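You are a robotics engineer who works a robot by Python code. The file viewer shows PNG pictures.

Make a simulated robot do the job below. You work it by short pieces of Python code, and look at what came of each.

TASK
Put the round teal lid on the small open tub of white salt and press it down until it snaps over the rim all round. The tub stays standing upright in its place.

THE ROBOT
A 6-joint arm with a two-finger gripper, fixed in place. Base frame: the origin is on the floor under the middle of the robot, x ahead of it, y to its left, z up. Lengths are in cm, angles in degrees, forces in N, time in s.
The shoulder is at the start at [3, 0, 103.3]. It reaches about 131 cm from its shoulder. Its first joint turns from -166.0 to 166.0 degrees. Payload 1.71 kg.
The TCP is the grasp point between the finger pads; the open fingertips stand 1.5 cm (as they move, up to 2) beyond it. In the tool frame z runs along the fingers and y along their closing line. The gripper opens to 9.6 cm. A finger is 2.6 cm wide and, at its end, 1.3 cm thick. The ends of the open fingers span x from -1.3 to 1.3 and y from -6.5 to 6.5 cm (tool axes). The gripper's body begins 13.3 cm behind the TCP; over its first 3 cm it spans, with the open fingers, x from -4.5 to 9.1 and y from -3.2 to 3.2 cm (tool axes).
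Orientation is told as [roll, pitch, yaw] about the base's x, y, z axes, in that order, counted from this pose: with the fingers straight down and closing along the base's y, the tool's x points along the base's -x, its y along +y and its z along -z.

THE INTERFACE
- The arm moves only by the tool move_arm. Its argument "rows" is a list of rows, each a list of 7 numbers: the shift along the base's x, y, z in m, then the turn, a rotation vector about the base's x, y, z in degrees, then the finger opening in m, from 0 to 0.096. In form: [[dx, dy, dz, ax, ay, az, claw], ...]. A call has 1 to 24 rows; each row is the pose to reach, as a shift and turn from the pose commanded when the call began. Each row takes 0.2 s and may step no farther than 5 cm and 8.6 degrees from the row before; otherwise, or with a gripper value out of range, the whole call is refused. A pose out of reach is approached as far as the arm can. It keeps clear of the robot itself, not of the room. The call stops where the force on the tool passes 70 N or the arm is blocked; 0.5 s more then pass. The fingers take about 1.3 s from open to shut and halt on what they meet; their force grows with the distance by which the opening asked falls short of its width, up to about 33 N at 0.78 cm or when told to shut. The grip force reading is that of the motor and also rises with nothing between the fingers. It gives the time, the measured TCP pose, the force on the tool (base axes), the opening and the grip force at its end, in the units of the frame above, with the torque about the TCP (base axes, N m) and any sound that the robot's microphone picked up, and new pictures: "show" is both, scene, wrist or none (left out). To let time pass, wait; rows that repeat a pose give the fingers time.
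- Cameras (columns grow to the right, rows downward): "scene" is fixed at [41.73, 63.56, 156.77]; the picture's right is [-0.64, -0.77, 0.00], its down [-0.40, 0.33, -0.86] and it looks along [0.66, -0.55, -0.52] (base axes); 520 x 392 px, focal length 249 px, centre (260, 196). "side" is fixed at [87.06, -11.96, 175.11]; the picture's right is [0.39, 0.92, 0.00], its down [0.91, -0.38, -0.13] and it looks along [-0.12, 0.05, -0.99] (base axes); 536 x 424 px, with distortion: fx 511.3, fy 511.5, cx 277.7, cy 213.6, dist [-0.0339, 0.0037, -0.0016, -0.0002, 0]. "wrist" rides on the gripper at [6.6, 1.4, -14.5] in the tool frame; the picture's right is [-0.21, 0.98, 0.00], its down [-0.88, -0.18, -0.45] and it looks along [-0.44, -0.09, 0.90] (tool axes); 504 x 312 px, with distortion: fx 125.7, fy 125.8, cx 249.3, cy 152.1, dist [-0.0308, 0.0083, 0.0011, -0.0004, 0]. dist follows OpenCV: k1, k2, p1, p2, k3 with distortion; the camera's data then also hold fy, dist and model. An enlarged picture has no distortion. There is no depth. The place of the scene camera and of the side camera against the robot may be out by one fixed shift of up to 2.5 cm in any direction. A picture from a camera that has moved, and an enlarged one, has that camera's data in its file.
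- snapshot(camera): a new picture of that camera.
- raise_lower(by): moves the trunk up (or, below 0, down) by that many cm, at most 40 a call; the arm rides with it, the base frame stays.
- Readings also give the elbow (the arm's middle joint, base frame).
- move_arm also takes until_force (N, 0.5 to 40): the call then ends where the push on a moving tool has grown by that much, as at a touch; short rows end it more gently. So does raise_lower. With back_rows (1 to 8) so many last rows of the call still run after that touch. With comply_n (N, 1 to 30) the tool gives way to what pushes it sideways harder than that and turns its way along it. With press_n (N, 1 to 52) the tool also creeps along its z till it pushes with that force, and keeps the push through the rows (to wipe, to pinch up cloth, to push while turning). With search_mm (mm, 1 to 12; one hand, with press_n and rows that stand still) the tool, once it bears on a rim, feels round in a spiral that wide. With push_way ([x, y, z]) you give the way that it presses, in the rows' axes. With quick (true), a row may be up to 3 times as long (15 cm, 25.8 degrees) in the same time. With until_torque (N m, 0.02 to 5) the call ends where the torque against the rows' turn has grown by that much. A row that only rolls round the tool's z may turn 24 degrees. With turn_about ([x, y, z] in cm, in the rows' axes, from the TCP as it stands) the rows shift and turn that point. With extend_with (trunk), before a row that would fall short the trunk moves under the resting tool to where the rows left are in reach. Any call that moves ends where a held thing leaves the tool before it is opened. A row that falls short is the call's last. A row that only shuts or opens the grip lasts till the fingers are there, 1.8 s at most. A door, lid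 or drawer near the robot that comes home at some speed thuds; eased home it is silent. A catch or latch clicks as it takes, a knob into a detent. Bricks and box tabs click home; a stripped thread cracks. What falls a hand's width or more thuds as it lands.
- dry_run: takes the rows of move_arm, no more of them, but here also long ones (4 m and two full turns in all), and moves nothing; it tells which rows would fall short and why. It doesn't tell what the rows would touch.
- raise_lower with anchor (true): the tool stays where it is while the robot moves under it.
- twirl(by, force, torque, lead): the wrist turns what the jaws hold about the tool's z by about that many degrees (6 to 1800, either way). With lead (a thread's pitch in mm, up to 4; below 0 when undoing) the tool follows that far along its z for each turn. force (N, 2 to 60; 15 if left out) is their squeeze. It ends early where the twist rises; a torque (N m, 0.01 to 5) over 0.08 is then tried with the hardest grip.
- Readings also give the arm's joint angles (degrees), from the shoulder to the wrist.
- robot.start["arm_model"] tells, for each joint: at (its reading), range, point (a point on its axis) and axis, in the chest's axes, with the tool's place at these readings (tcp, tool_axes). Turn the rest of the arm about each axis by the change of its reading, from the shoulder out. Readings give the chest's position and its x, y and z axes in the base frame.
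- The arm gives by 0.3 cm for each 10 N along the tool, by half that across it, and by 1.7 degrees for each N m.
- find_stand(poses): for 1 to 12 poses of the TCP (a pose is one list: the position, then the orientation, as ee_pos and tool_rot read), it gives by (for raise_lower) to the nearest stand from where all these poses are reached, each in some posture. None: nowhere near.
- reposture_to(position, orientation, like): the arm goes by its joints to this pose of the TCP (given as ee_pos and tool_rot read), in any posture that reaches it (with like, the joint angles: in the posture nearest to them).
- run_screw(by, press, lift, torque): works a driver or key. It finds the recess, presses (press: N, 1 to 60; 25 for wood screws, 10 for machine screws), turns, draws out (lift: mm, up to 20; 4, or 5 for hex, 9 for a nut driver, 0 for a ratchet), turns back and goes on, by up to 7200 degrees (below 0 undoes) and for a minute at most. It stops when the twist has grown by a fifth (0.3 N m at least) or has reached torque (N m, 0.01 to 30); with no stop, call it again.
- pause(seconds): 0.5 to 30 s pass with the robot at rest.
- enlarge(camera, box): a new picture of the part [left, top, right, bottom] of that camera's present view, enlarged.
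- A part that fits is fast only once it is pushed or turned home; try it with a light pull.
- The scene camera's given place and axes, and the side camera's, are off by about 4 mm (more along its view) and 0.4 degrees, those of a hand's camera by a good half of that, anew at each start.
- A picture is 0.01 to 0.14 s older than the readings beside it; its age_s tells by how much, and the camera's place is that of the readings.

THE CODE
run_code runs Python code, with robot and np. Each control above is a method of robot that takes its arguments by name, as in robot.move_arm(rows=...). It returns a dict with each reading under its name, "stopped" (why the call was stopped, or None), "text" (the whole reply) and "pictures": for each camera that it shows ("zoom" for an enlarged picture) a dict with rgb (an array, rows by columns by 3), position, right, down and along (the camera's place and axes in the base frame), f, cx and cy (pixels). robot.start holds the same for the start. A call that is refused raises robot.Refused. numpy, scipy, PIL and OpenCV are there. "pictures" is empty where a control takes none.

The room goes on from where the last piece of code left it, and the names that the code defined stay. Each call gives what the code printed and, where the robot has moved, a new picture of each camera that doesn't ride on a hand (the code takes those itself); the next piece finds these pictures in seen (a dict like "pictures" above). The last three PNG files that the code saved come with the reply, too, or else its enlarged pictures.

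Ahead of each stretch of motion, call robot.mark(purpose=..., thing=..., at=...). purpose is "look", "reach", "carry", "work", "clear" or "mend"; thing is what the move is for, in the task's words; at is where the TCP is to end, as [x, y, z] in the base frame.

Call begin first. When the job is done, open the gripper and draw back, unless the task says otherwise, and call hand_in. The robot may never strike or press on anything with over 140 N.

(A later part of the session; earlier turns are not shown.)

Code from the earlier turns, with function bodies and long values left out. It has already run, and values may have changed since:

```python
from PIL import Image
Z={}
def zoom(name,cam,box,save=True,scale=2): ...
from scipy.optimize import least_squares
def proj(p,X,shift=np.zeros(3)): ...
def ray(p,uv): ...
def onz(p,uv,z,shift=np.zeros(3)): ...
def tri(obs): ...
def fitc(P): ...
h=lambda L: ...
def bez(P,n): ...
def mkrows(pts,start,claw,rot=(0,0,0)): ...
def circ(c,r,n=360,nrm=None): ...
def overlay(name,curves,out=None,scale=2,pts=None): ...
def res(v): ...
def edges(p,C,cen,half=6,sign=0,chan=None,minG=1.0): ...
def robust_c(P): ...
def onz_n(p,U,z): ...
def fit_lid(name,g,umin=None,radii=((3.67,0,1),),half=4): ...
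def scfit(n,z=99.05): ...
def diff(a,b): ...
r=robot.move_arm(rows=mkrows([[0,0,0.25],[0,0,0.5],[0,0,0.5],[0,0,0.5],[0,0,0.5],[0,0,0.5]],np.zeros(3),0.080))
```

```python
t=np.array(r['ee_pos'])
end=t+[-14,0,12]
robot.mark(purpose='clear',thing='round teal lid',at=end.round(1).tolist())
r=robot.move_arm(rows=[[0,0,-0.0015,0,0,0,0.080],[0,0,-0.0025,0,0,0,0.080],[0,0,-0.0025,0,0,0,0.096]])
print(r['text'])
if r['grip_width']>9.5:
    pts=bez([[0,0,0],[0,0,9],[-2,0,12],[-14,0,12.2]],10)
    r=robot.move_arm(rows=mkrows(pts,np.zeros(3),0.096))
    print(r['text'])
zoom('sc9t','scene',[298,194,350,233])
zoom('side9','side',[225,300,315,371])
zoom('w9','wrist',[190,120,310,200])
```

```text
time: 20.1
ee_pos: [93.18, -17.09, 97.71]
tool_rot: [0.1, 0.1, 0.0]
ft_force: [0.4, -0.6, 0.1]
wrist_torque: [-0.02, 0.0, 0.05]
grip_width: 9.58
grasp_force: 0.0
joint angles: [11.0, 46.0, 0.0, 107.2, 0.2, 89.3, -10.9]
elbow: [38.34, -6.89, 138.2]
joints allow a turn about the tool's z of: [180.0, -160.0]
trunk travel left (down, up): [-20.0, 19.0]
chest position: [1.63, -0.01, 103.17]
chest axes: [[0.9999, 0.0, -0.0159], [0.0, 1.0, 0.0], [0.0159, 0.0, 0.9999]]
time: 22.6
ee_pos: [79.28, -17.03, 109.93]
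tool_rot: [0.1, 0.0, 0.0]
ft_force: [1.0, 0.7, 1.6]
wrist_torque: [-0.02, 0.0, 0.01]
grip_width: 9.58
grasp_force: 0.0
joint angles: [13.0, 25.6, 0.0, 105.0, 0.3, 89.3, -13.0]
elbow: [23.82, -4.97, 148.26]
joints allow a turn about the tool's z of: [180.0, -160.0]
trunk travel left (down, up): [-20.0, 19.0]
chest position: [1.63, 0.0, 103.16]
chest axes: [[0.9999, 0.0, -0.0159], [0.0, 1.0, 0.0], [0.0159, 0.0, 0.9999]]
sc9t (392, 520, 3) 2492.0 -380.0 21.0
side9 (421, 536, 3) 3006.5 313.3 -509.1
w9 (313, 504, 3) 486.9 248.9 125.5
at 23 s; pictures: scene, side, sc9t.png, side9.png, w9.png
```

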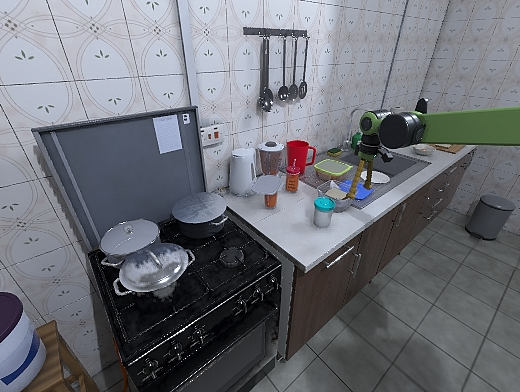

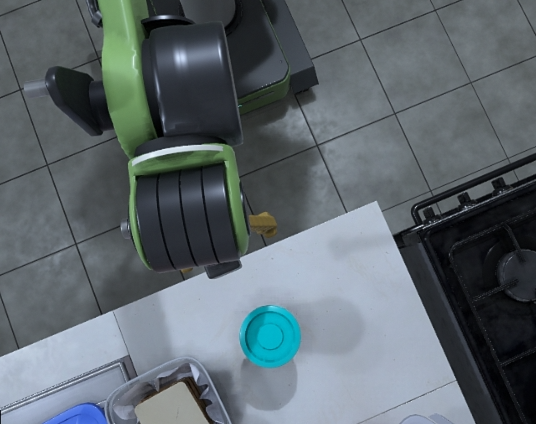

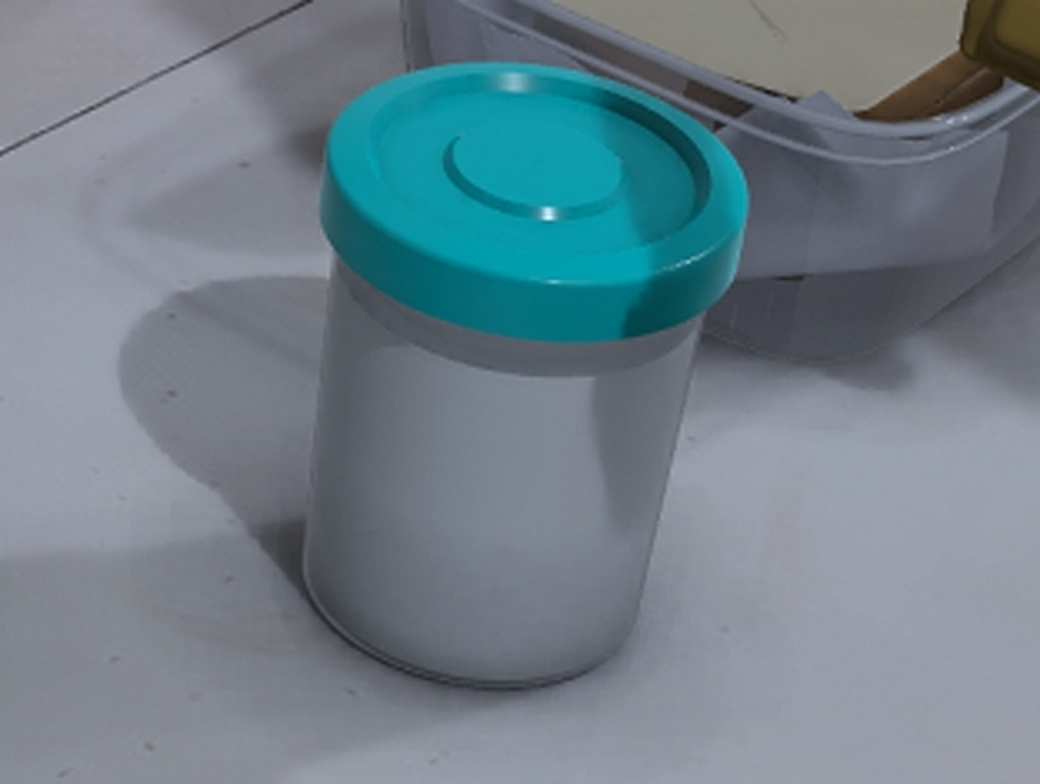

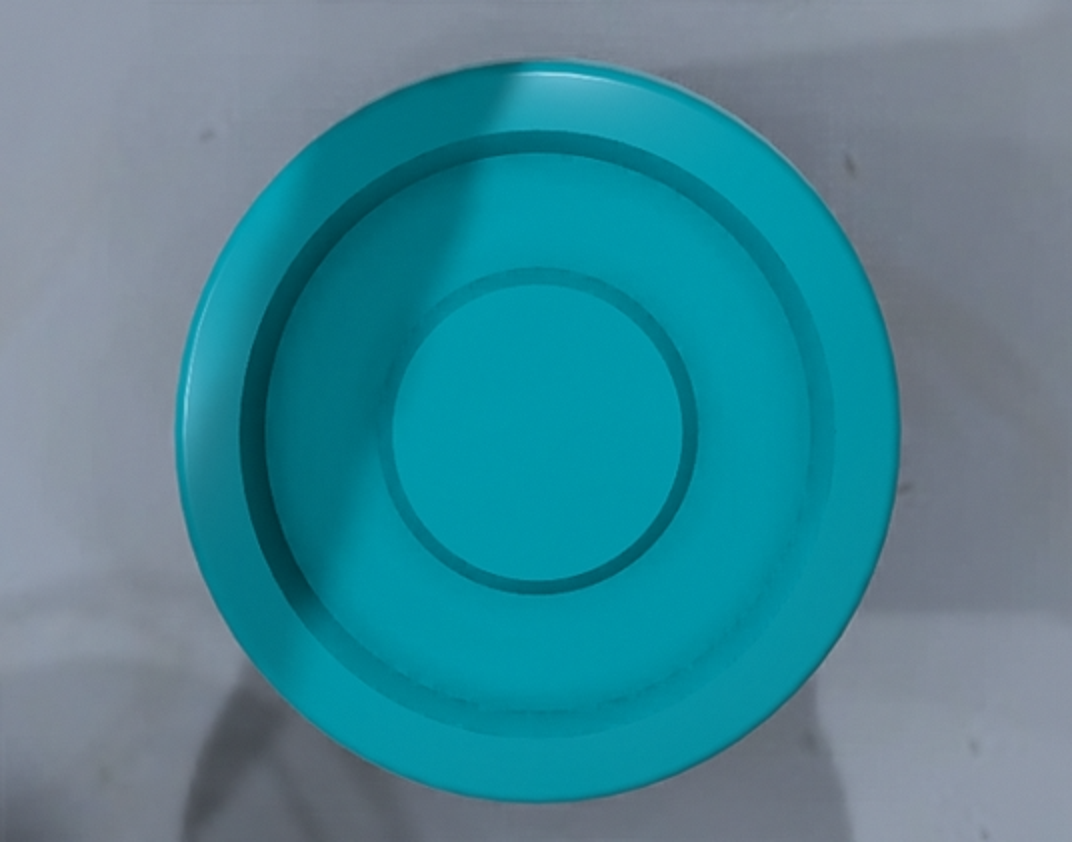

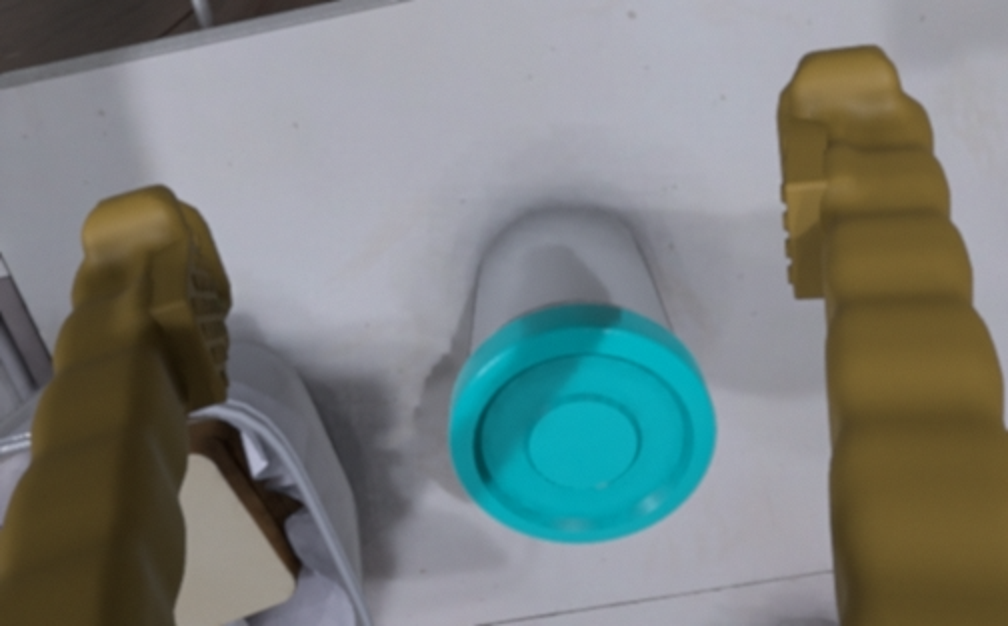

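```python
g=np.array([93.82,-16.02,99.1])
U,G=edges(Z['side9'],circ(g,3.67,180),g,half=5,sign=1)
for z in (99.0,99.1,99.2): print('side',z,robust_c(onz_n(Z['side9'],U,z)))
U,G=edges(Z['sc9t'],circ(g,3.67,180),g,half=3,sign=1)
for z in (99.0,99.1,99.2): print('scene',z,robust_c(onz_n(Z['sc9t'],U,z)))
print('tilt scene',fit_lid('sc9t',g,half=3))
print('tilt wrist',fit_lid('w9',np.array([93.2,-17.1,98.15]),half=4))
```

```text
side 99.0 (array([ 93.79420411, -15.99184214]), np.float64(3.6817633681419606), np.float64(0.0034241463805569894), 166)
side 99.1 (array([ 93.78535613, -15.98654475]), np.float64(3.676925944189444), np.float64(0.0034196474364230375), 166)
side 99.2 (array([ 93.77650814, -15.98124736]), np.float64(3.6720885202400053), np.float64(0.0034151484922889668), 166)
scene 99.0 (array([ 93.90826501, -16.19723184]), np.float64(3.654880544451676), np.float64(0.010290804688114911), 106)
scene 99.1 (array([ 93.81794431, -16.05917189]), np.float64(3.648553938004878), np.float64(0.010272991282042756), 106)
scene 99.2 (array([ 93.72762362, -15.92111194]), np.float64(3.6422273315581735), np.float64(0.010255177875970032), 106)
tilt scene (array([ 9.43094039e+01, -1.68381483e+01,  9.85422949e+01,  2.06054881e-02,
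       -2.58526760e-01]), np.float64(0.012132442668365995))
tilt wrist (array([ 93.03816065, -17.04567541,  98.16427131,  -0.31272428,
        -0.13005757]), np.float64(0.0031592235530994994))
at 23 s; pictures: none, as the robot has not moved
```

Request:
hand_in()

```text
Handed in.
```

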